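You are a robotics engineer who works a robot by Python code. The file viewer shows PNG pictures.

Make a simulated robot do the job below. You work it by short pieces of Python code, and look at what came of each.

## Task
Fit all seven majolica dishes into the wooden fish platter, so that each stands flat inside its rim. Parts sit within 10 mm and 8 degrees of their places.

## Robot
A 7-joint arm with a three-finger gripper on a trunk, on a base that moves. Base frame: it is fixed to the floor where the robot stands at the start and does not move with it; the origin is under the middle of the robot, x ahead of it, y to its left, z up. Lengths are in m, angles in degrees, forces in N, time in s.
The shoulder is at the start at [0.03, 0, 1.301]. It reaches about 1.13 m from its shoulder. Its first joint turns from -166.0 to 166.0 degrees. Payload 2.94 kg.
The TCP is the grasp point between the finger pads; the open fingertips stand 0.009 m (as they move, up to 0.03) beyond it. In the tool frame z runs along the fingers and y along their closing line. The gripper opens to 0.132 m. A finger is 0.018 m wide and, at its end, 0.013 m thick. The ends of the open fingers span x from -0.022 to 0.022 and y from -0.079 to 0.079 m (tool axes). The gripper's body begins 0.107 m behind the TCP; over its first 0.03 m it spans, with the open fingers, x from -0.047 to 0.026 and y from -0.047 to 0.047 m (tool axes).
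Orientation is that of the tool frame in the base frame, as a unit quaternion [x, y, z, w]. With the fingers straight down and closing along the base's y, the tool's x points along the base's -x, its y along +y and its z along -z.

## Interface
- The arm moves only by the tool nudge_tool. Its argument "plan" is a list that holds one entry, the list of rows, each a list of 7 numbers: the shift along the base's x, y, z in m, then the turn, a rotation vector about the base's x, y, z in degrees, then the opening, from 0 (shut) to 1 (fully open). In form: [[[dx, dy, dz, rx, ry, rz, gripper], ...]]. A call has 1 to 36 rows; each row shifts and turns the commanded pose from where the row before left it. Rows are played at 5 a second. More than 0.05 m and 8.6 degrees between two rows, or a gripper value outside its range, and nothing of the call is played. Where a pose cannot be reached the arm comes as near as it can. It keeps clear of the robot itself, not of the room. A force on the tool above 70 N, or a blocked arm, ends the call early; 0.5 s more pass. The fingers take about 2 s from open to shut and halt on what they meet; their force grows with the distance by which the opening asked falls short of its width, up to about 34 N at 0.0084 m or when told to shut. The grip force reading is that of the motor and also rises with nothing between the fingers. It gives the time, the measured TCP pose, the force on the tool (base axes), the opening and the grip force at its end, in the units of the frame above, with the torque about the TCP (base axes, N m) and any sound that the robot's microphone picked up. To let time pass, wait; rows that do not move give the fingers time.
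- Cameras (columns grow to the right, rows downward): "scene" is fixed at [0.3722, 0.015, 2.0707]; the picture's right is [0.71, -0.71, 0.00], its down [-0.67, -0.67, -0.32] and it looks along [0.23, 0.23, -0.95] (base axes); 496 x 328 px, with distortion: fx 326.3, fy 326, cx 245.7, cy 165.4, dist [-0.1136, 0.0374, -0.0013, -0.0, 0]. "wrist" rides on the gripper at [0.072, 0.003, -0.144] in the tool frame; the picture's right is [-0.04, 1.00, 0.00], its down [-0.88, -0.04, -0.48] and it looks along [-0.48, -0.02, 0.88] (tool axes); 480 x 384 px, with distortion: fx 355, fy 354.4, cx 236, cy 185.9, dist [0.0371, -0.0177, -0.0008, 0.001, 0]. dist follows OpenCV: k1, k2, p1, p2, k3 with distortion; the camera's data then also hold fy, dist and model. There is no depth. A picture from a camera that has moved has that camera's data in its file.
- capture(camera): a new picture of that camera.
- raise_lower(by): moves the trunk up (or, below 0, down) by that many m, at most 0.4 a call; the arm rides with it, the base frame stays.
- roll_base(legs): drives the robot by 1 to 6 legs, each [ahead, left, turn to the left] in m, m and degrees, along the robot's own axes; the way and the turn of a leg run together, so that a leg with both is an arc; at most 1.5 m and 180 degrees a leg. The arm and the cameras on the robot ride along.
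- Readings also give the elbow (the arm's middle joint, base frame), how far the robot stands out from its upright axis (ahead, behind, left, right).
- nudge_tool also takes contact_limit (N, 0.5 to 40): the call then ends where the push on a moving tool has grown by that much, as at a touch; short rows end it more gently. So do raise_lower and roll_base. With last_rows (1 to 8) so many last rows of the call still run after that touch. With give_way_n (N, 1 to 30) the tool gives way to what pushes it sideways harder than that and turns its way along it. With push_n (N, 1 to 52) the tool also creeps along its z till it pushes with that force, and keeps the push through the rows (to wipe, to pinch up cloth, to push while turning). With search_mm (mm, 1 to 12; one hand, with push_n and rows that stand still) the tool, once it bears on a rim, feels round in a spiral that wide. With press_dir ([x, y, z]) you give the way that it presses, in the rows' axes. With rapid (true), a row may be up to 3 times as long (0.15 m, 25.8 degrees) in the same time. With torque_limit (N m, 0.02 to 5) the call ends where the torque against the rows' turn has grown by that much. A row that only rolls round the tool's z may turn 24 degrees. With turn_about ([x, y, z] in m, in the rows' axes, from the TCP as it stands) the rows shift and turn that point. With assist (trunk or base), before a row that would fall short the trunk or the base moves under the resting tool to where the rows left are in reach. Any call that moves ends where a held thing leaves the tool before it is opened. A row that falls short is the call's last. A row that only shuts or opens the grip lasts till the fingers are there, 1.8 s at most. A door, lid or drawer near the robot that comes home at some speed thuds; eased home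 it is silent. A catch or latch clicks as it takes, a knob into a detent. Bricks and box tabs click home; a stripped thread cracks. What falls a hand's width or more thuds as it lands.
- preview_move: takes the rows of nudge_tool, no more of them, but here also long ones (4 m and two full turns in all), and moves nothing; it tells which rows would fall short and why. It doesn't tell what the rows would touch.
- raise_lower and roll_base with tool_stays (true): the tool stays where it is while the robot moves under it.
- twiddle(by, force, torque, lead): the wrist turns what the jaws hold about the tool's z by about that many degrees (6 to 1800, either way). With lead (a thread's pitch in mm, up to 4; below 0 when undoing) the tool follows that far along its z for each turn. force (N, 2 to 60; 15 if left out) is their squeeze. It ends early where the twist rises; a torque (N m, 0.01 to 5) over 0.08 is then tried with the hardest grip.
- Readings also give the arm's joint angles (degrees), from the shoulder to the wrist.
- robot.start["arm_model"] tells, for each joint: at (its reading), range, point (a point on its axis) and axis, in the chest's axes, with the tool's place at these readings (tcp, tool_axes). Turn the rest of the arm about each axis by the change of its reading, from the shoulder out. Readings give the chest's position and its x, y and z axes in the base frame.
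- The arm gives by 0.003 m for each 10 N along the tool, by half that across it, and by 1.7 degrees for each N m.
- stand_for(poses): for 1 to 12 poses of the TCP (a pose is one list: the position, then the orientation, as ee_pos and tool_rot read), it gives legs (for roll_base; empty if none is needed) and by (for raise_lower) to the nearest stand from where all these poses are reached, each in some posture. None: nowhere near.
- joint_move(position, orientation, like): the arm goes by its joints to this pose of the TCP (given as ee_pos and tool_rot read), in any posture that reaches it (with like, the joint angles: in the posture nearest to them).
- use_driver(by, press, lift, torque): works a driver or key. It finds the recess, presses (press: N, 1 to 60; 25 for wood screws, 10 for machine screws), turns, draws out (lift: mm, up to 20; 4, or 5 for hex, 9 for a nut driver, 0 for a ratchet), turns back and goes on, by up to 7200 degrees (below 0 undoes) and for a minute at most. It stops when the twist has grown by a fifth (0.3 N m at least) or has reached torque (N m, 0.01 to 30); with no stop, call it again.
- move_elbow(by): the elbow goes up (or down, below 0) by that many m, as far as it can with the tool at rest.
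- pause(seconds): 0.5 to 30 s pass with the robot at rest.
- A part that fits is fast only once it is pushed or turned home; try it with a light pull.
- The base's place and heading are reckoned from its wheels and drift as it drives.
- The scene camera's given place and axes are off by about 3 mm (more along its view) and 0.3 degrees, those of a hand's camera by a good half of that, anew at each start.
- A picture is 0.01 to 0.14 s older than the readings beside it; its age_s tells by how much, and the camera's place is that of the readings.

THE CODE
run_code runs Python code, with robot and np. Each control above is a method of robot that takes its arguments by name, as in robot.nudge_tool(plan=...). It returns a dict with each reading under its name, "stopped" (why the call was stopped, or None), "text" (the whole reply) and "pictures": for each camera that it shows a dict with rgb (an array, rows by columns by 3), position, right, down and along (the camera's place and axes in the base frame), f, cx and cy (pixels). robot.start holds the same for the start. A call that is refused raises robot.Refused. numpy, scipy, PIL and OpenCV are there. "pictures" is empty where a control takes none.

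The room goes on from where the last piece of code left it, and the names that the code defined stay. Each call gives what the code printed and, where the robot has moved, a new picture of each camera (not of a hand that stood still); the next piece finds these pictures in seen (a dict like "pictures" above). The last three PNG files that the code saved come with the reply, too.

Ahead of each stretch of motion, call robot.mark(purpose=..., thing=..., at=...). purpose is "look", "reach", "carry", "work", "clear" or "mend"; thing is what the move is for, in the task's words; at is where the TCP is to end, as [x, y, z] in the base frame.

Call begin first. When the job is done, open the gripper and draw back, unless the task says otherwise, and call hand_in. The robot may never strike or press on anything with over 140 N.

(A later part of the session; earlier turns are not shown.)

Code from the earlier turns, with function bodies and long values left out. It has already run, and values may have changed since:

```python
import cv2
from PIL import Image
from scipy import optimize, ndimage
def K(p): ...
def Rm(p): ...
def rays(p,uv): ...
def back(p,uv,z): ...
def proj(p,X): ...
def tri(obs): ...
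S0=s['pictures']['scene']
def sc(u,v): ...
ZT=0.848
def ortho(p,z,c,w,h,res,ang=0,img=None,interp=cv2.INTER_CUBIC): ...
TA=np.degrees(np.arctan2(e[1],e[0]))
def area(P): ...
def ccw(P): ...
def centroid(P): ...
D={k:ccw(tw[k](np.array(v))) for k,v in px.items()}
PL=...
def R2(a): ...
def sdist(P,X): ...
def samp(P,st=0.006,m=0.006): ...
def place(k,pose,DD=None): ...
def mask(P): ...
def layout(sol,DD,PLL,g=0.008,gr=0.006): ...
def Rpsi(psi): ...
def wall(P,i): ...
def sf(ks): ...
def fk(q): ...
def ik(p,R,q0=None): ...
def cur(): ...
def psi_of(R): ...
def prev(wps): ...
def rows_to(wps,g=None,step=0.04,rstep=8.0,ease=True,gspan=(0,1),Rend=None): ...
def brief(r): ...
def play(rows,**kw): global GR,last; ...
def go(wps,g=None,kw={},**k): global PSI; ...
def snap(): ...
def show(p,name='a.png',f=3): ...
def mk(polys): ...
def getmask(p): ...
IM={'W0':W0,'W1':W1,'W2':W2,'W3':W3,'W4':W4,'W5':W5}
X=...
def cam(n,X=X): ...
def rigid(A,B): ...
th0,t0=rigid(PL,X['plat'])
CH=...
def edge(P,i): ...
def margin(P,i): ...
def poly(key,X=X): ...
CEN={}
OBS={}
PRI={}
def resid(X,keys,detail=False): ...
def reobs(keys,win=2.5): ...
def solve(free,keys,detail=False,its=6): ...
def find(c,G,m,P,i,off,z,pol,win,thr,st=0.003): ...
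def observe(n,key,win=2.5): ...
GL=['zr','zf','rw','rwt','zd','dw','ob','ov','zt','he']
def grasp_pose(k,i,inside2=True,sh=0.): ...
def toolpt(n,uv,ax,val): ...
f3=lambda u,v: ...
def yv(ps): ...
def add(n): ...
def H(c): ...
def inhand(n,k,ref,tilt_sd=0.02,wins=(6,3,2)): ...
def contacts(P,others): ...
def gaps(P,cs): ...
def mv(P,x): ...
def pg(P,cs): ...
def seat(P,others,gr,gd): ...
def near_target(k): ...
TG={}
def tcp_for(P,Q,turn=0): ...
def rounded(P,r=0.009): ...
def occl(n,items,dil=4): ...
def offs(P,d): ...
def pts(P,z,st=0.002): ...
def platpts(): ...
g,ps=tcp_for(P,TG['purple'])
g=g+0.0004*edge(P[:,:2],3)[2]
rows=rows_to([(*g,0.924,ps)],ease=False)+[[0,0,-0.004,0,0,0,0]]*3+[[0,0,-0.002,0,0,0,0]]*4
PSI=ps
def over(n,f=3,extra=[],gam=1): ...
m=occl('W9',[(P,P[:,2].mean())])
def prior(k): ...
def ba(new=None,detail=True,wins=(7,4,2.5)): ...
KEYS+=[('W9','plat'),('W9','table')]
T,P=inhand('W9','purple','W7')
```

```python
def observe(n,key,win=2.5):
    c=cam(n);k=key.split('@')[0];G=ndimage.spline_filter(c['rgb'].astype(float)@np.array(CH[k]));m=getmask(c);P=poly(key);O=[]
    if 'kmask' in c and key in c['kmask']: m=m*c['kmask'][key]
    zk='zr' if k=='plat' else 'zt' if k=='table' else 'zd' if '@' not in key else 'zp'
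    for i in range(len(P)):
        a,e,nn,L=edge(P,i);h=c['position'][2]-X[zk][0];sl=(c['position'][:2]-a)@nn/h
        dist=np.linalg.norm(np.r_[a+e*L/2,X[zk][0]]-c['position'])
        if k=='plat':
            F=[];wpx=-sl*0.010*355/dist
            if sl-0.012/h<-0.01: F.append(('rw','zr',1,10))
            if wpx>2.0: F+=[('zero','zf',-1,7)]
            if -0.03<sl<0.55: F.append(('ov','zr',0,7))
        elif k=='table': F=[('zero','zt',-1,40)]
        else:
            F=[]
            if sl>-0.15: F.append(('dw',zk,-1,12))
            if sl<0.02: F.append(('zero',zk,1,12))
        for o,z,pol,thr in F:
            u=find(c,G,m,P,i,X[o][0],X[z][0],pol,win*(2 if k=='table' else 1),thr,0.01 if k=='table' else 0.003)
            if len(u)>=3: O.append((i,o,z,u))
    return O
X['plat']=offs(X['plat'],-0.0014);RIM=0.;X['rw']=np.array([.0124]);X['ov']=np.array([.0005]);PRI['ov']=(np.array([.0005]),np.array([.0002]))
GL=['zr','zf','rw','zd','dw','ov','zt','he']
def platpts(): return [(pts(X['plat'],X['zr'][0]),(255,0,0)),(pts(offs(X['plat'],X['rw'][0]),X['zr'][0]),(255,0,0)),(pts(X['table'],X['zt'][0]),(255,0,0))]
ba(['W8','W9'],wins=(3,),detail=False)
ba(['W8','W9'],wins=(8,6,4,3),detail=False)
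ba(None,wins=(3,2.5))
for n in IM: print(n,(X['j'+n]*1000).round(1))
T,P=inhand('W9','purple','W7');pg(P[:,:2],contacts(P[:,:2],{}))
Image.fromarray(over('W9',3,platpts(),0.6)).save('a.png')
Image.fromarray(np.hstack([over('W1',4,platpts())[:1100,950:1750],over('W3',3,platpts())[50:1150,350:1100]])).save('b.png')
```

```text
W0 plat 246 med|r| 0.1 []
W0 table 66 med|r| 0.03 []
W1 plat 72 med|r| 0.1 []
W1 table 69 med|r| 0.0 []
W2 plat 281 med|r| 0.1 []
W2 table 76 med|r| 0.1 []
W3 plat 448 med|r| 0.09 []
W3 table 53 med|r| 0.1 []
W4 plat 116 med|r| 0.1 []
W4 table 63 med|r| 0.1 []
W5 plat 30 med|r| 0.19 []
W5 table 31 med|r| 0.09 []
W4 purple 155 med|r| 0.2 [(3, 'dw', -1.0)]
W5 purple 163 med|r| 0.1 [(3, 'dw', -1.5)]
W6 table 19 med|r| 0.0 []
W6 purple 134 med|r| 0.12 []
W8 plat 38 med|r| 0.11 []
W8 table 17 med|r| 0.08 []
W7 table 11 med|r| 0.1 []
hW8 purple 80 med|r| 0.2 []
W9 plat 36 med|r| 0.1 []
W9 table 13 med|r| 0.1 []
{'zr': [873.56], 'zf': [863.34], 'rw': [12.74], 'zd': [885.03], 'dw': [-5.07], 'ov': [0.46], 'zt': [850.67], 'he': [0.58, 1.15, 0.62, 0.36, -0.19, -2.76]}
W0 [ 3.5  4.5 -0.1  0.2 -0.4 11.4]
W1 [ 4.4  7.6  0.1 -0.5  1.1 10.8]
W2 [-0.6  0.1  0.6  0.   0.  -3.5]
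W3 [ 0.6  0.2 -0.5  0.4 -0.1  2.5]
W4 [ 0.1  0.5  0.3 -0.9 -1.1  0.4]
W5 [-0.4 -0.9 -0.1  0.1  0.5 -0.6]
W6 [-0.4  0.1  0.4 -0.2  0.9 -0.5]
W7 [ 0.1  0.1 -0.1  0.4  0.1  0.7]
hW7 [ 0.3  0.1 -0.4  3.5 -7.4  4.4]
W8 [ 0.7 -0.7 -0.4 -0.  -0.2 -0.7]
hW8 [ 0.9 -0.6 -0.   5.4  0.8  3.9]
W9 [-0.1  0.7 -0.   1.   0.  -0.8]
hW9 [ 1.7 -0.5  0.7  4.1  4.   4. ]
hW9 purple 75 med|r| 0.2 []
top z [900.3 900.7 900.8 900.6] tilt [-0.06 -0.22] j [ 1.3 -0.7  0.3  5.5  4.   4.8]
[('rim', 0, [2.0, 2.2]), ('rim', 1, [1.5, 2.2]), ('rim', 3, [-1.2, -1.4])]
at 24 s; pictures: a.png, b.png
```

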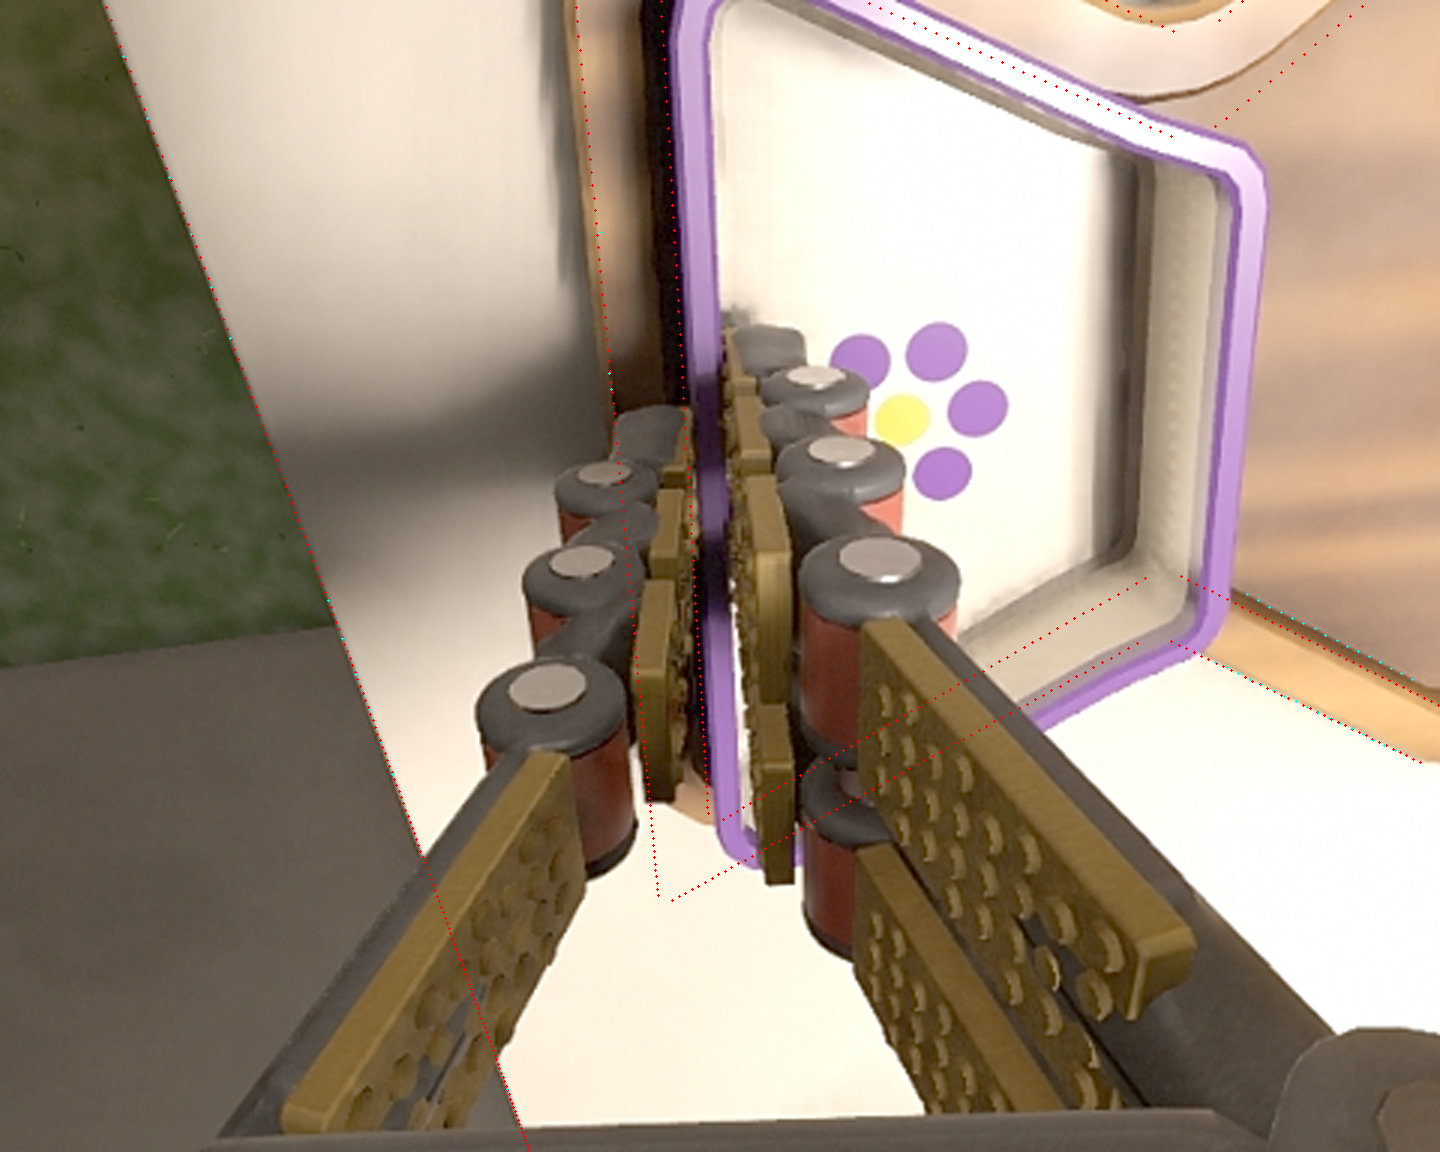

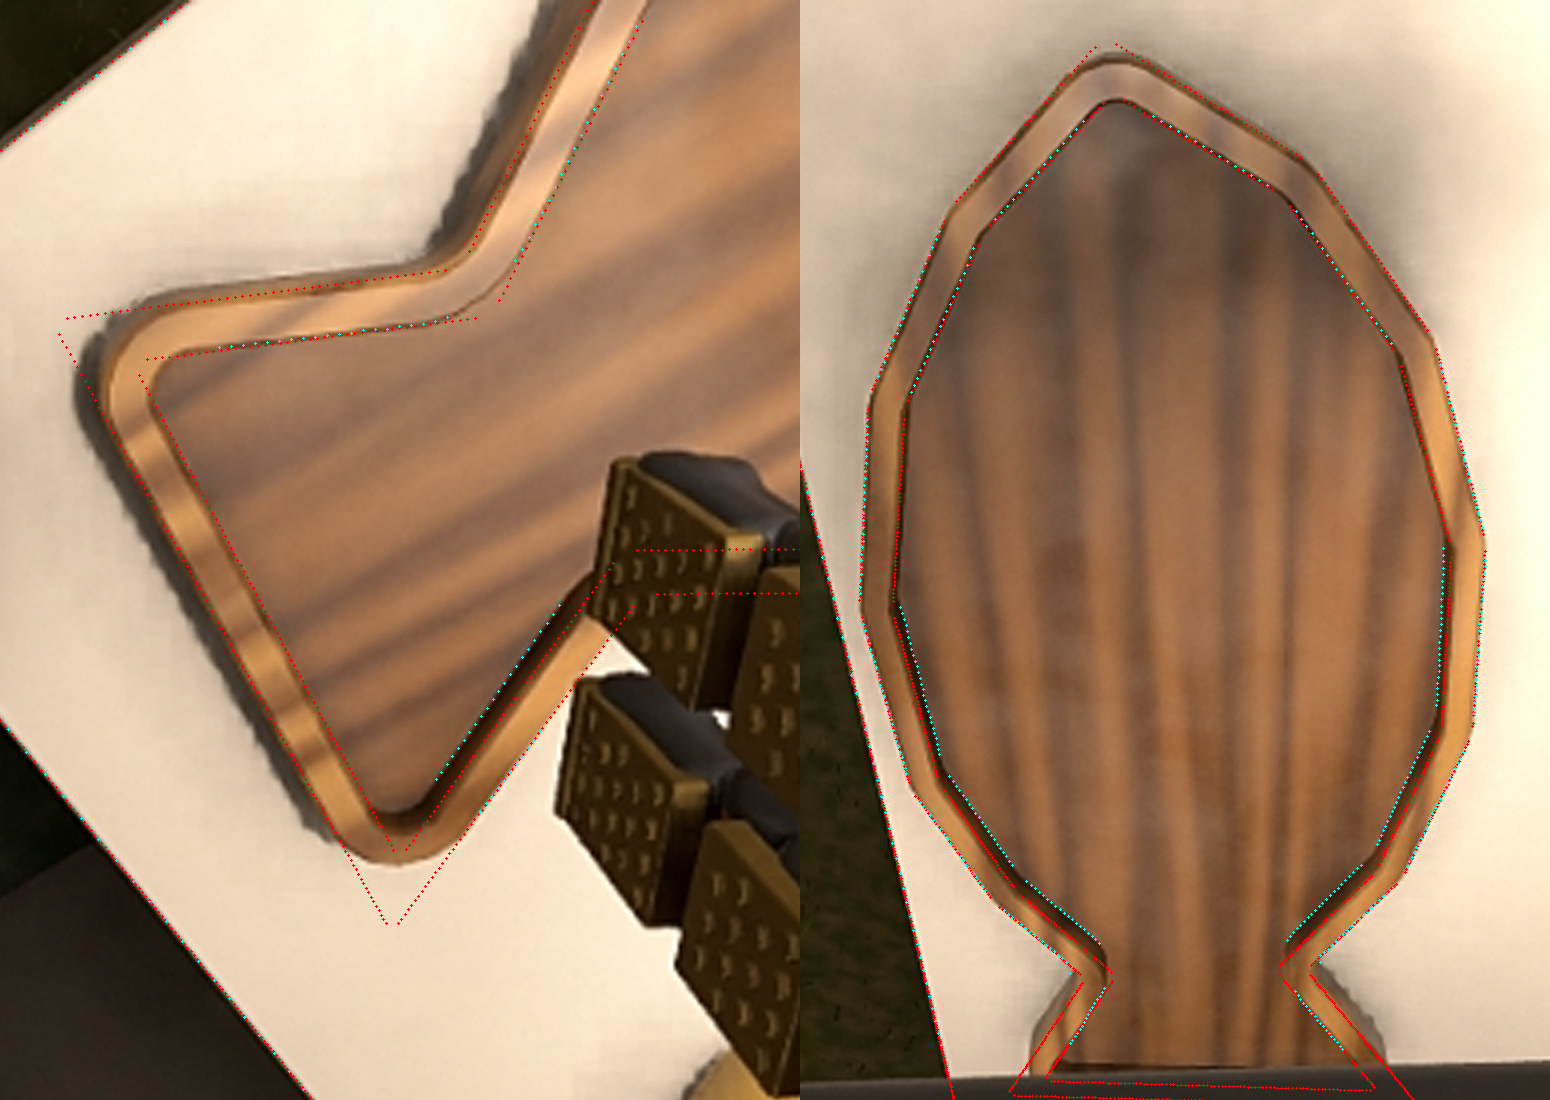

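```python
def margin(P,i):
    e0=edge(P,(i-1)%len(P))[1];e1=edge(P,i%len(P))[1];r=0.011 if e0[0]*e1[1]-e0[1]*e1[0]>0 else 0.022
    return 0.004+r*np.tan(np.arccos(np.clip(e0@e1,-1,1))/2)
ba(['W8','W9'],wins=(13,10,6,4,3))
ba(None,wins=(3,2.5))
for n in IM: print(n,(X['j'+n]*1000).round(1))
T,P=inhand('W9','purple','W7');pg(P[:,:2],contacts(P[:,:2],{}))
print([(o[0],o[1],len(o[3])) for o in OBS['W9','plat']])
Image.fromarray(np.hstack([over('W8',2,platpts(),0.6),over('W9',2,platpts(),0.6)])).save('a.png')
ims=[ortho(cam(n),X['zr'][0],[0.79,-0.13],0.25,0.25,0.0005,TA)[0] for n in('W0','W1','W2','W3','W8','W9')]
tp=ortho(cam('W0'),X['zr'][0],[0.79,-0.13],0.25,0.25,0.0005,TA)[2]
for im in ims:
    for Q,_ in platpts():
        for u in tp(Q): cv2.circle(im,tuple(np.round(u).astype(int)),0,(255,0,0),-1)
Image.fromarray(np.vstack([np.hstack(ims[:3]),np.hstack(ims[3:])])).save('b.png')
```

```text
W8 plat 40 med|r| 0.11 []
W8 table 17 med|r| 0.1 []
W9 plat 36 med|r| 0.08 []
W9 table 13 med|r| 0.09 []
{'zr': [873.59], 'zf': [863.35], 'rw': [12.73], 'zd': [885.04], 'dw': [-5.08], 'ov': [0.46], 'zt': [850.7], 'he': [0.6, 1.15, 0.62, 0.37, -0.18, -2.72]}
W8 [ 0.7 -0.7 -0.4 -0.  -0.2 -0.7]
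W9 [-0.1  0.7 -0.1  1.   0.1 -0.9]
W0 plat 236 med|r| 0.1 []
W0 table 66 med|r| 0.01 []
W1 plat 68 med|r| 0.1 []
W1 table 69 med|r| 0.01 []
W2 plat 275 med|r| 0.1 []
W2 table 76 med|r| 0.1 []
W3 plat 440 med|r| 0.1 []
W3 table 53 med|r| 0.1 []
W4 plat 116 med|r| 0.1 []
W4 table 63 med|r| 0.1 []
W5 plat 30 med|r| 0.19 []
W5 table 31 med|r| 0.02 []
W4 purple 154 med|r| 0.2 [(3, 'dw', -1.0)]
W5 purple 163 med|r| 0.1 [(3, 'dw', -1.5)]
W6 table 19 med|r| 0.0 []
W6 purple 134 med|r| 0.11 []
W8 plat 38 med|r| 0.1 []
W8 table 17 med|r| 0.08 []
W7 table 11 med|r| 0.1 []
hW8 purple 79 med|r| 0.19 []
W9 plat 36 med|r| 0.09 []
W9 table 13 med|r| 0.09 []
{'zr': [873.57], 'zf': [863.33], 'rw': [12.73], 'zd': [885.06], 'dw': [-5.07], 'ov': [0.46], 'zt': [850.67], 'he': [0.59, 1.15, 0.62, 0.35, -0.19, -2.72]}
W0 [ 3.5  4.6 -0.1  0.2 -0.5 11.5]
W1 [ 4.5  7.7  0.1 -0.5  1.  10.9]
W2 [-0.6  0.2  0.6  0.   0.  -3.5]
W3 [ 0.6  0.2 -0.5  0.4 -0.1  2.6]
W4 [ 0.1  0.5  0.3 -0.8 -1.1  0.4]
W5 [-0.4 -0.9 -0.1  0.   0.4 -0.6]
W6 [-0.4  0.1  0.4 -0.2  0.9 -0.4]
W7 [ 0.1  0.1 -0.1  0.4  0.1  0.7]
hW7 [ 0.3  0.1 -0.4  3.5 -7.4  4.4]
W8 [ 0.7 -0.7 -0.4 -0.  -0.2 -0.8]
hW8 [ 0.9 -0.5 -0.1  4.7  0.9  3.9]
W9 [-0.1  0.7 -0.   1.   0.1 -0.9]
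hW9 [ 1.3 -0.7  0.3  5.5  4.   4.8]
hW9 purple 76 med|r| 0.2 []
top z [900.3 900.8 900.9 900.7] tilt [-0.06 -0.23] j [ 1.3 -0.7  0.3  5.7  4.   4.8]
[('rim', 0, [2.0, 2.2]), ('rim', 1, [1.7, 2.2]), ('rim', 3, [-1.6, -1.3])]
[(6, 'rw', 3), (8, 'rw', 17), (8, 'zero', 16)]
at 24 s; pictures: a.png, b.png
```

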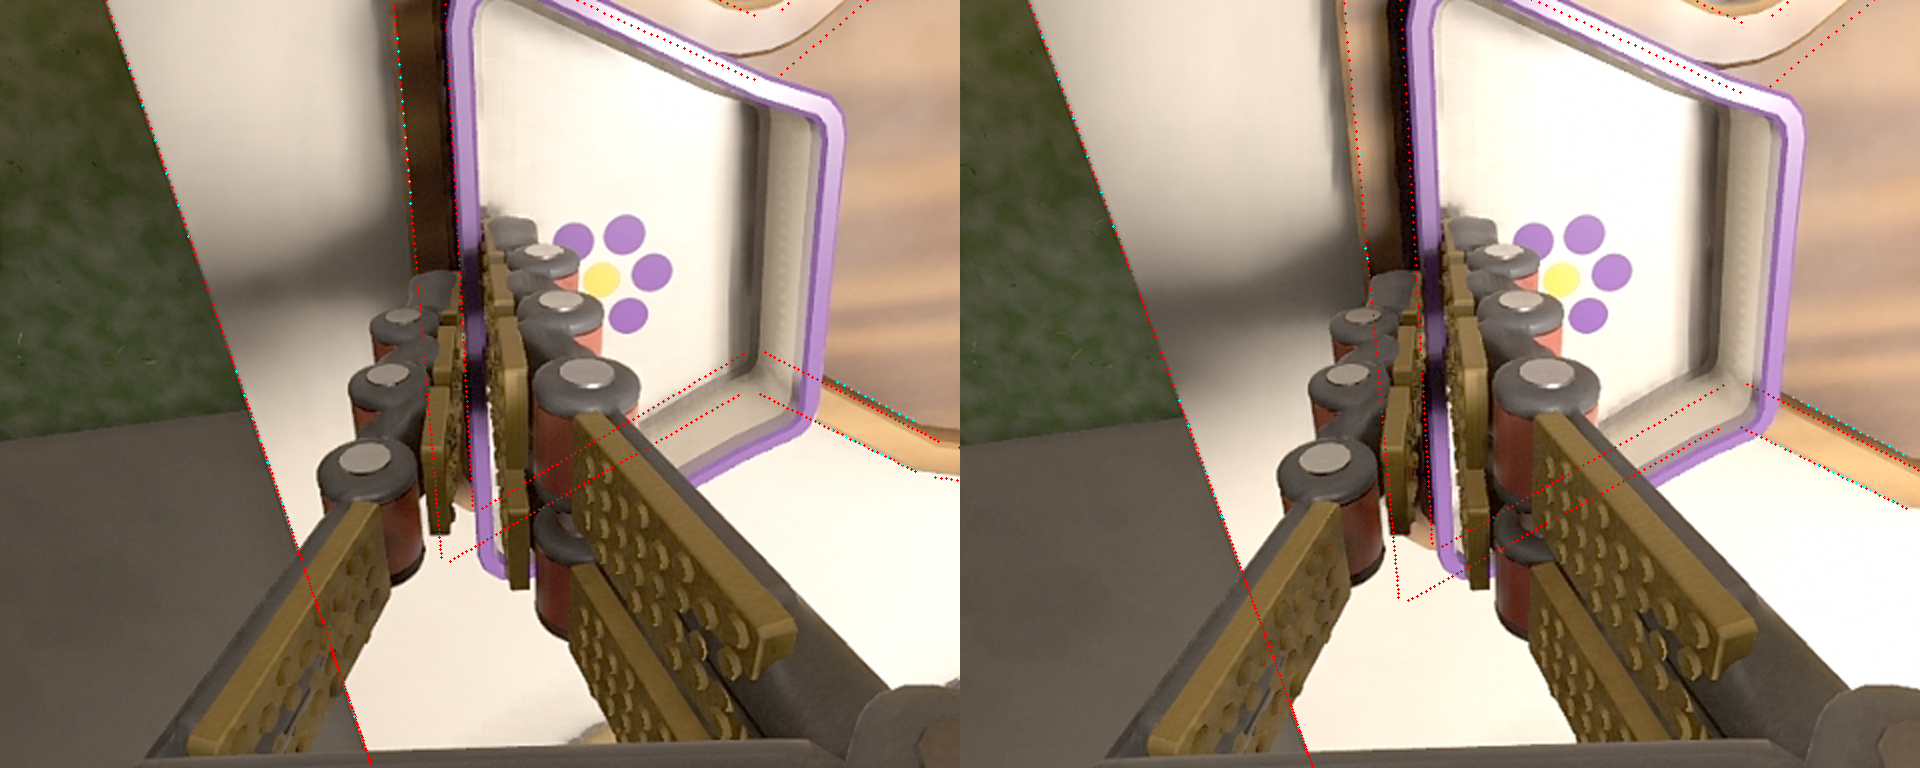

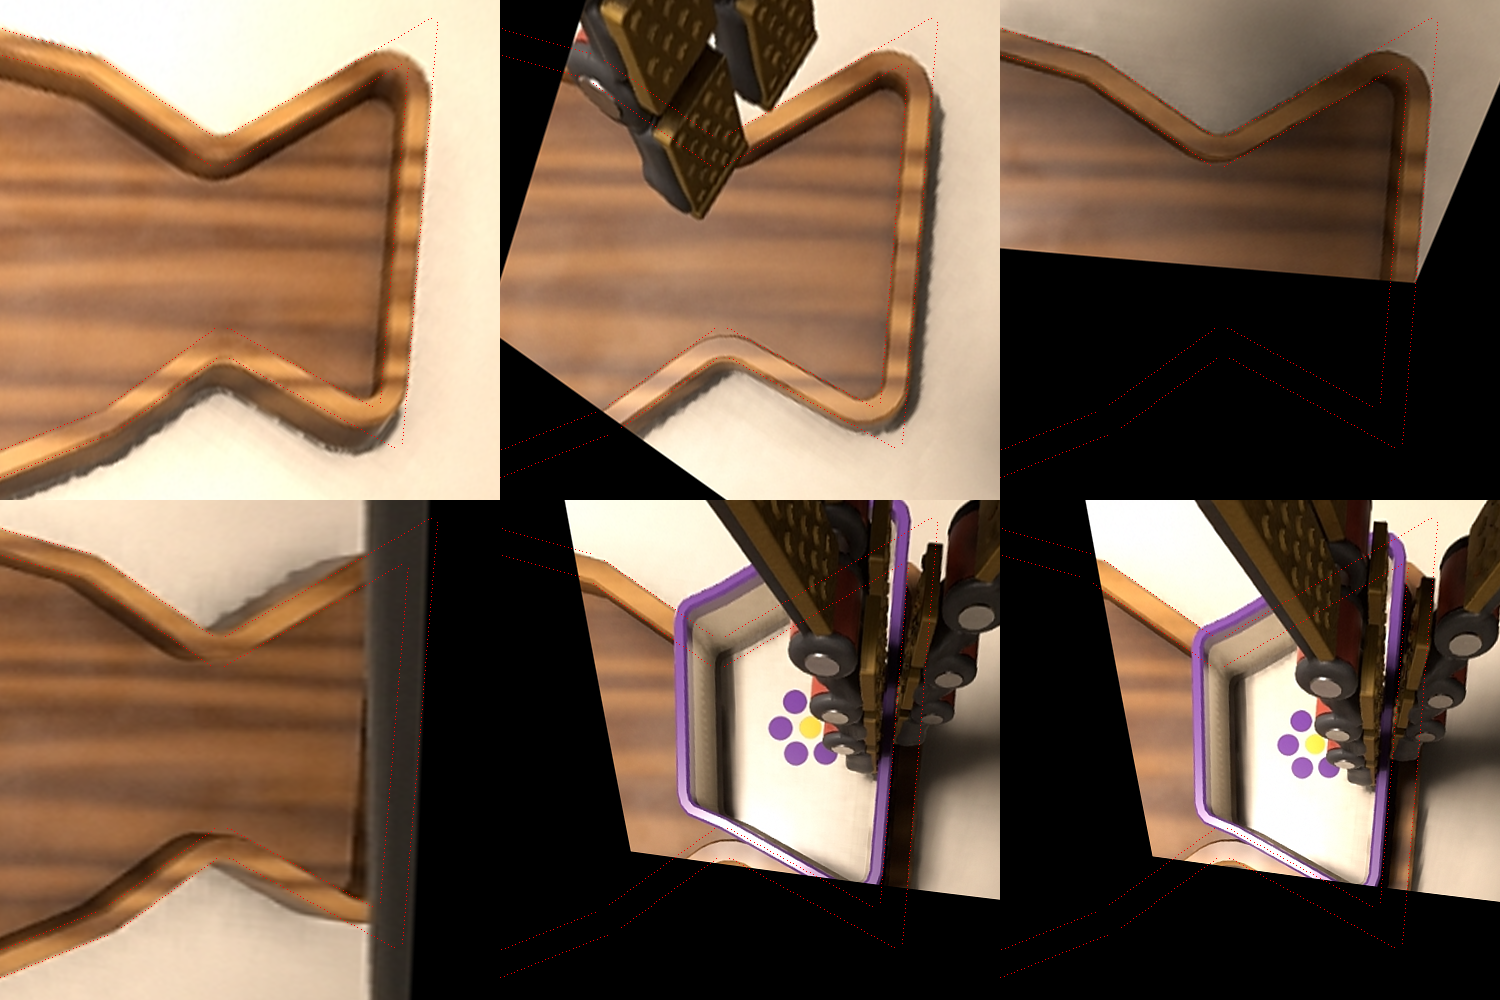

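```python
play([[0,0,-0.001,0,0,0,0]]*2+[[0,0,0,0,0,0,0]]*2)
c=add('W10');print(c['position'],IM['W9']['position'])
```

```text
t 24.5 pos [0.8263, -0.1864, 0.9109] psi 118.24 tilt [-0.06  0.22 -0.  ] F [3.2, 0.3, 1.0] T [0.02, 0.13, -0.08] w 0.005 32.9 q [45.4, 24.2, 31.3, 89.9, 0.0, 34.6, -43.1] stop None
   mean force: [3.25, -0.43, 1.67]
   joints allow a turn about the tool's z of: [210.0, -130.0]
[ 0.7612 -0.217   1.0548] [ 0.7615 -0.2187  1.0548]
at 25 s; pictures: scene, wrist
```

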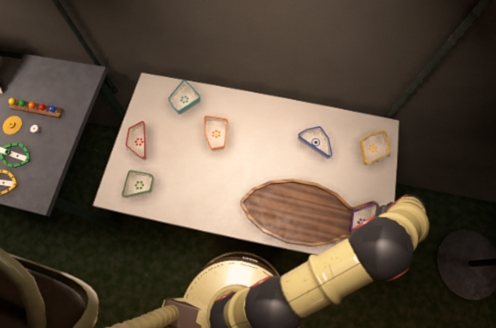

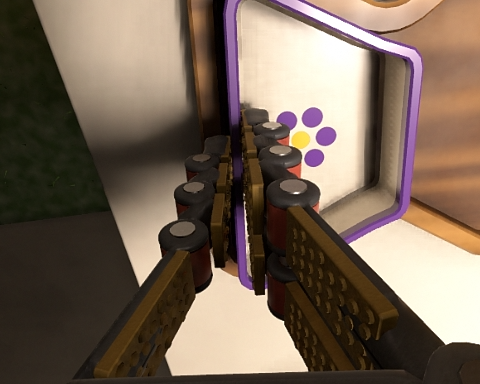

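```python
play([[0.0015,0.0005,-0.0005,0,0,0,0],[0,0,-0.001,0,0,0,0]]+[[0,0,0,0,0,0,0]]*2)
c=add('W11');print(c['position'])
```

```text
t 26.2 pos [0.8261, -0.186, 0.9098] psi 118.13 tilt [ 0.14 -0.08 -0.  ] F [1.3, -0.2, -2.5] T [-0.11, -0.05, -0.03] w 0.005 32.9 q [45.4, 24.1, 31.5, 90.1, 0.1, 33.9, -43.2] stop None
   mean force: [0.63, -0.13, -2.25]
   joints allow a turn about the tool's z of: [210.0, -130.0]
[ 0.7604 -0.2183  1.0533]
at 26 s; pictures: scene, wrist
```

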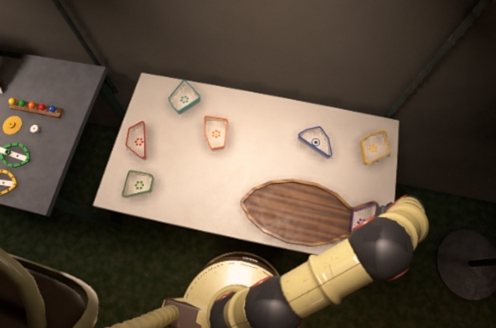

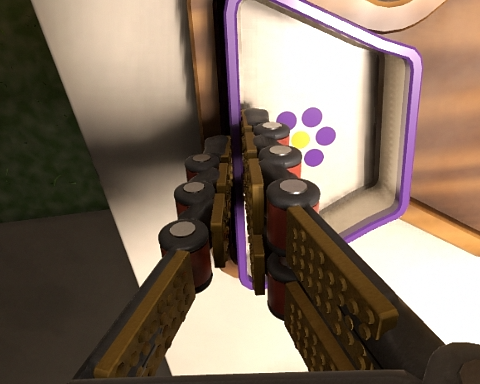

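```python
play([[0.0005,0.0002,-0.0015,0,0,0,0]]+[[0,0,-0.0015,0,0,0,0]]*5,contact_limit=5)
c=add('W12');print(c['position'])
```

```text
t 27.6 pos [0.8267, -0.1875, 0.9061] psi 118.13 tilt [-0.36  0.03 -0.  ] F [-0.2, -2.1, 0.7] T [-0.06, 0.1, -0.02] w 0.005 33.1 q [45.6, 24.7, 31.4, 89.6, 0.6, 34.2, -43.7] stop stopped in row 5: the force on the tool changed by as much as was asked; the commanded pose now lies on the row's line, as far along as the tool got
   joints allow a turn about the tool's z of: [210.0, -130.0]
   stopped in row 5: the force on the tool changed by as much as was asked; the commanded pose now lies on the row's line, as far along as the tool got
[ 0.7621 -0.219   1.0494]
at 28 s; pictures: scene, wrist
```

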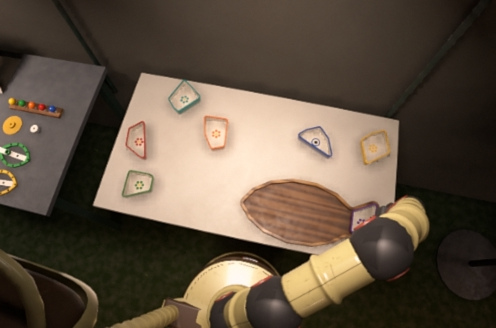

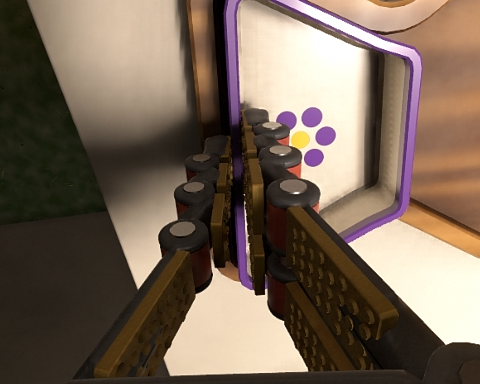

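```python
T,Ppur=inhand('W12','purple','W7')
p,_=cur()
robot.mark(purpose="clear",thing="purple majolica dish",at=[0.725,-0.075,1.0])
GR=0.25
rows=[[0,0,0,0,0,0,0.25]]+rows_to([(*p[:2],0.96,PSI),(0.725,-0.075,1.0,122)],step=0.03)
play(rows);PSI=122
show(add('W13'))
```

```text
hW12 purple 68 med|r| 0.21 []
top z [895.  895.8 895.7 895.3] tilt [-0.2  -0.23] j [ 0.  -1.3  0.2  7.6 -3.6  6.3]
t 30.9 pos [0.7226, -0.0735, 1.0012] psi 121.58 tilt [ 0.03 -0.11 -0.  ] F [0.0, 0.7, 0.0] T [0.01, -0.03, -0.01] w 0.033 0.0 q [35.0, 3.0, 32.5, 109.0, 0.1, 35.1, -36.2] stop None
   joints allow a turn about the tool's z of: [200.0, -130.0]
at 31 s; pictures: scene, wrist, a.png
```

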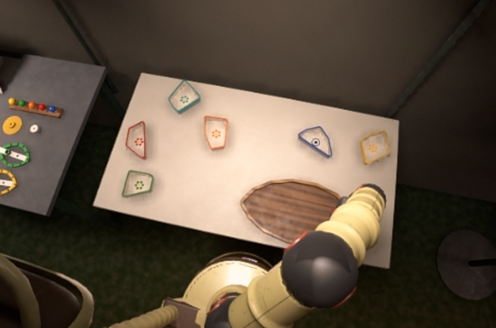

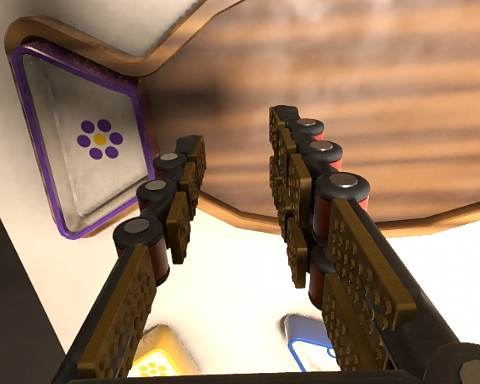

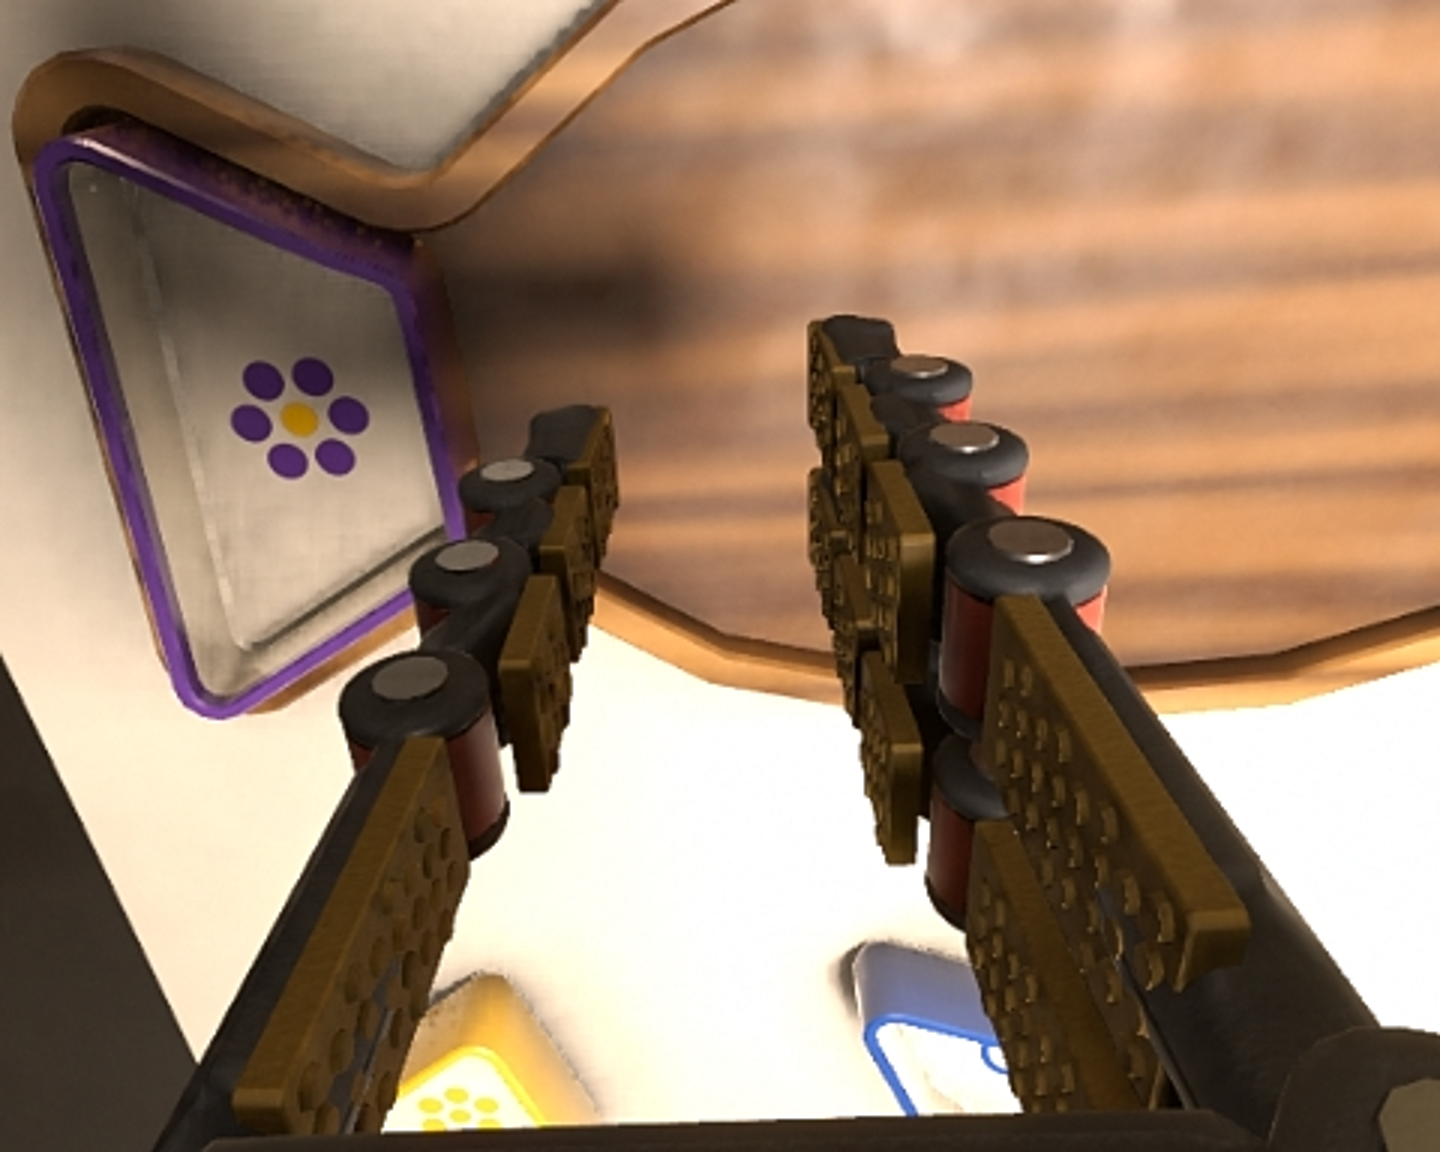

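```python
def val(X,k): return sum(X[q][0] for q in k.split('+'))
X['di']=np.array([-0.0015]);X['dp']=np.array([0.011]);PRI['dp']=(np.array([.011]),np.array([.001]));PRI['di']=(np.array([-.0015]),np.array([.001]))
GL=['zr','zf','rw','zd','dw','di','dp','ov','zt','he']
def observe(n,key,win=2.5):
    c=cam(n);k=key.split('@')[0];G=ndimage.spline_filter(c['rgb'].astype(float)@np.array(CH[k]));m=getmask(c);P=poly(key);O=[]
    if 'kmask' in c and key in c['kmask']: m=m*c['kmask'][key]
    zk='zr' if k=='plat' else 'zt' if k=='table' else 'zd' if '@' not in key else 'zd+dp'
    for i in range(len(P)):
        a,e,nn,L=edge(P,i);h=c['position'][2]-val(X,zk);sl=(c['position'][:2]-a)@nn/h
        dist=np.linalg.norm(np.r_[a+e*L/2,val(X,zk)]-c['position'])
        if k=='plat':
            F=[];wpx=-sl*0.010*355/dist
            if sl-0.012/h<-0.04: F.append(('rw','zr',1,10))
            if wpx>2.0: F+=[('zero','zf',-1,7)]
            if -0.03<sl<0.4: F.append(('ov','zr',0,7))
        elif k=='table': F=[('zero','zt',-1,40)]
        else:
            F=[('dw',zk if sl>0 else zk+'+di',-1,12)]
            if sl<0.02: F.append(('zero',zk,1,12))
        for o,z,pol,thr in F:
            u=find(c,G,m,P,i,val(X,o),val(X,z),pol,win*(2 if k=='table' else 1),thr,0.01 if k=='table' else 0.003)
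            if len(u)>=3: O.append((i,o,z,u))
    return O
def resid(X,keys,detail=False):
    r=[];cs={}
    for (n,key) in keys:
        if n not in cs: c=cam(n,X);cs[n]=(c['position'],np.array([c['right'],c['down'],c['along']]))
        o,R=cs[n];P=poly(key,X);rr=[]
        for i,of,z,u,nrm in OBS[n,key]:
            a,e,nn,L=edge(P,i);A=a+val(X,of)*nn;v=np.array([A[0]-o[0],A[1]-o[1],val(X,z)-o[2]])
            N=np.array([-v[2]*e[1],v[2]*e[0],v[0]*e[1]-v[1]*e[0]]);N=R@N
            rr.append(nrm@N/np.hypot(N[0],N[1])*355)
        if detail and rr: print(n,key,sum(map(len,rr)),'edges',sorted({ob[0] for ob in OBS[n,key]}),'med|r|',np.median(np.abs(np.concatenate(rr))).round(2),[(ob[0],ob[1],round(float(np.median(x)),1)) for ob,x in zip(OBS[n,key],rr) if abs(np.median(x))>0.5])
        r+=rr
    return np.concatenate(r)
PLACED=[]
def set_placed(k,P):
    CEN[k]=centroid(X[k]);th,t=rigid(X[k],P[:,:2]);X['T'+k+'@']=np.r_[th,R2(th)@CEN[k]+t]
    PRI['T'+k+'@']=(X['T'+k+'@'].copy(),np.array([.02,.002,.002]))
    if k not in PLACED: PLACED.append(k)
def platter_view(n,held=None,wins=(6,4,2.5)):
    zp=val(X,'zd+dp');it=[(poly(k+'@'),zp) for k in PLACED];hm=occl(n,[(held,held[:,2].mean())] if held is not None else [])
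    m=occl(n,it)*hm;IM[n]['kmask']={'plat':m,'table':m,**{k+'@':hm for k in PLACED}}
    for q in IM[n]['kmask']:
        if (n,q) not in KEYS: KEYS.append((n,q))
    ba([n],wins=wins)
def allpts(): return platpts()+[(pts(poly(k+'@'),val(X,'zd+dp')),(0,255,0)) for k in PLACED]
set_placed('purple',Ppur)
platter_view('W13')
Q=poly('purple@');pg(Q,contacts(Q,{}));print(X['Tpurple@']-PRI['Tpurple@'][0])
Image.fromarray(over('W13',3,allpts(),0.7)).save('a.png')
def scene2hand():
    global th0,t0
    Cs=ccw(back(S0,[sc(1238,873),sc(1277,283),sc(246,91),sc(52,622)],X['zt'][0])[:,:2])
    A=np.vstack([PL,np.repeat(sd('purple'),3,0)]);B=np.vstack([X['plat'],np.repeat(X['purple'],3,0)]);th0,t0=rigid(A,B)
def sd(k): return back(S0,proj(S0,np.c_[D[k],np.full(len(D[k]),ZT+0.03)]),X['zd'][0])[:,:2]
scene2hand();print(np.degrees(th0),t0)
X['red']=sd('red')@R2(th0).T+t0
g,ps=grasp_pose('red',2);ps%=360;print(g,ps)
w=g-0.055*yv(ps)+0.04*yv(ps+90)
robot.mark(purpose="reach",thing="red majolica dish",at=[*g.tolist(),0.895])
go([(*w,0.975,ps)],step=0.048)
show(add('R1'),'b.png')
```

```text
W13 plat 106 edges [3, 4, 8, 9, 10, 11] med|r| 0.14 []
W13 table 19 edges [0] med|r| 0.12 []
W13 purple@ 138 edges [0, 1, 2, 3] med|r| 0.52 [(0, 'zero', 1.2), (1, 'zero', 1.0)]
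{'zr': [873.18], 'zf': [863.11], 'rw': [12.8], 'zd': [884.38], 'dw': [-4.96], 'di': [-5.34], 'dp': [12.25], 'ov': [0.52], 'zt': [850.95], 'he': [0.34, 1.49, 0.8, 0.85, -0.48, -2.37]}
W13 [-0.2  1.3 -0.4  0.2 -0.3 -0.4]
[('rim', 0, [2.1, 2.9]), ('rim', 1, [-1.2, -0.1]), ('rim', 3, [0.4, 0.4])]
[0.00691426 0.00066635 0.00070841]
1.1938247740950625 [ 0.00066671 -0.00961916]
[0.44184347 0.67335487] 144.13735617356707
t 35.6 pos [0.4653, 0.6075, 0.9746] psi 144.51 tilt [-0.06  0.36 -0.  ] F [-0.1, 0.0, 0.2] T [0.0, 0.02, 0.0] w 0.033 0.0 q [-42.8, 32.2, 23.6, 74.3, 0.2, 49.7, 18.7] stop None
   joints allow a turn about the tool's z of: [150.0, -190.0]
at 36 s; pictures: scene, wrist, a.png, b.png
```

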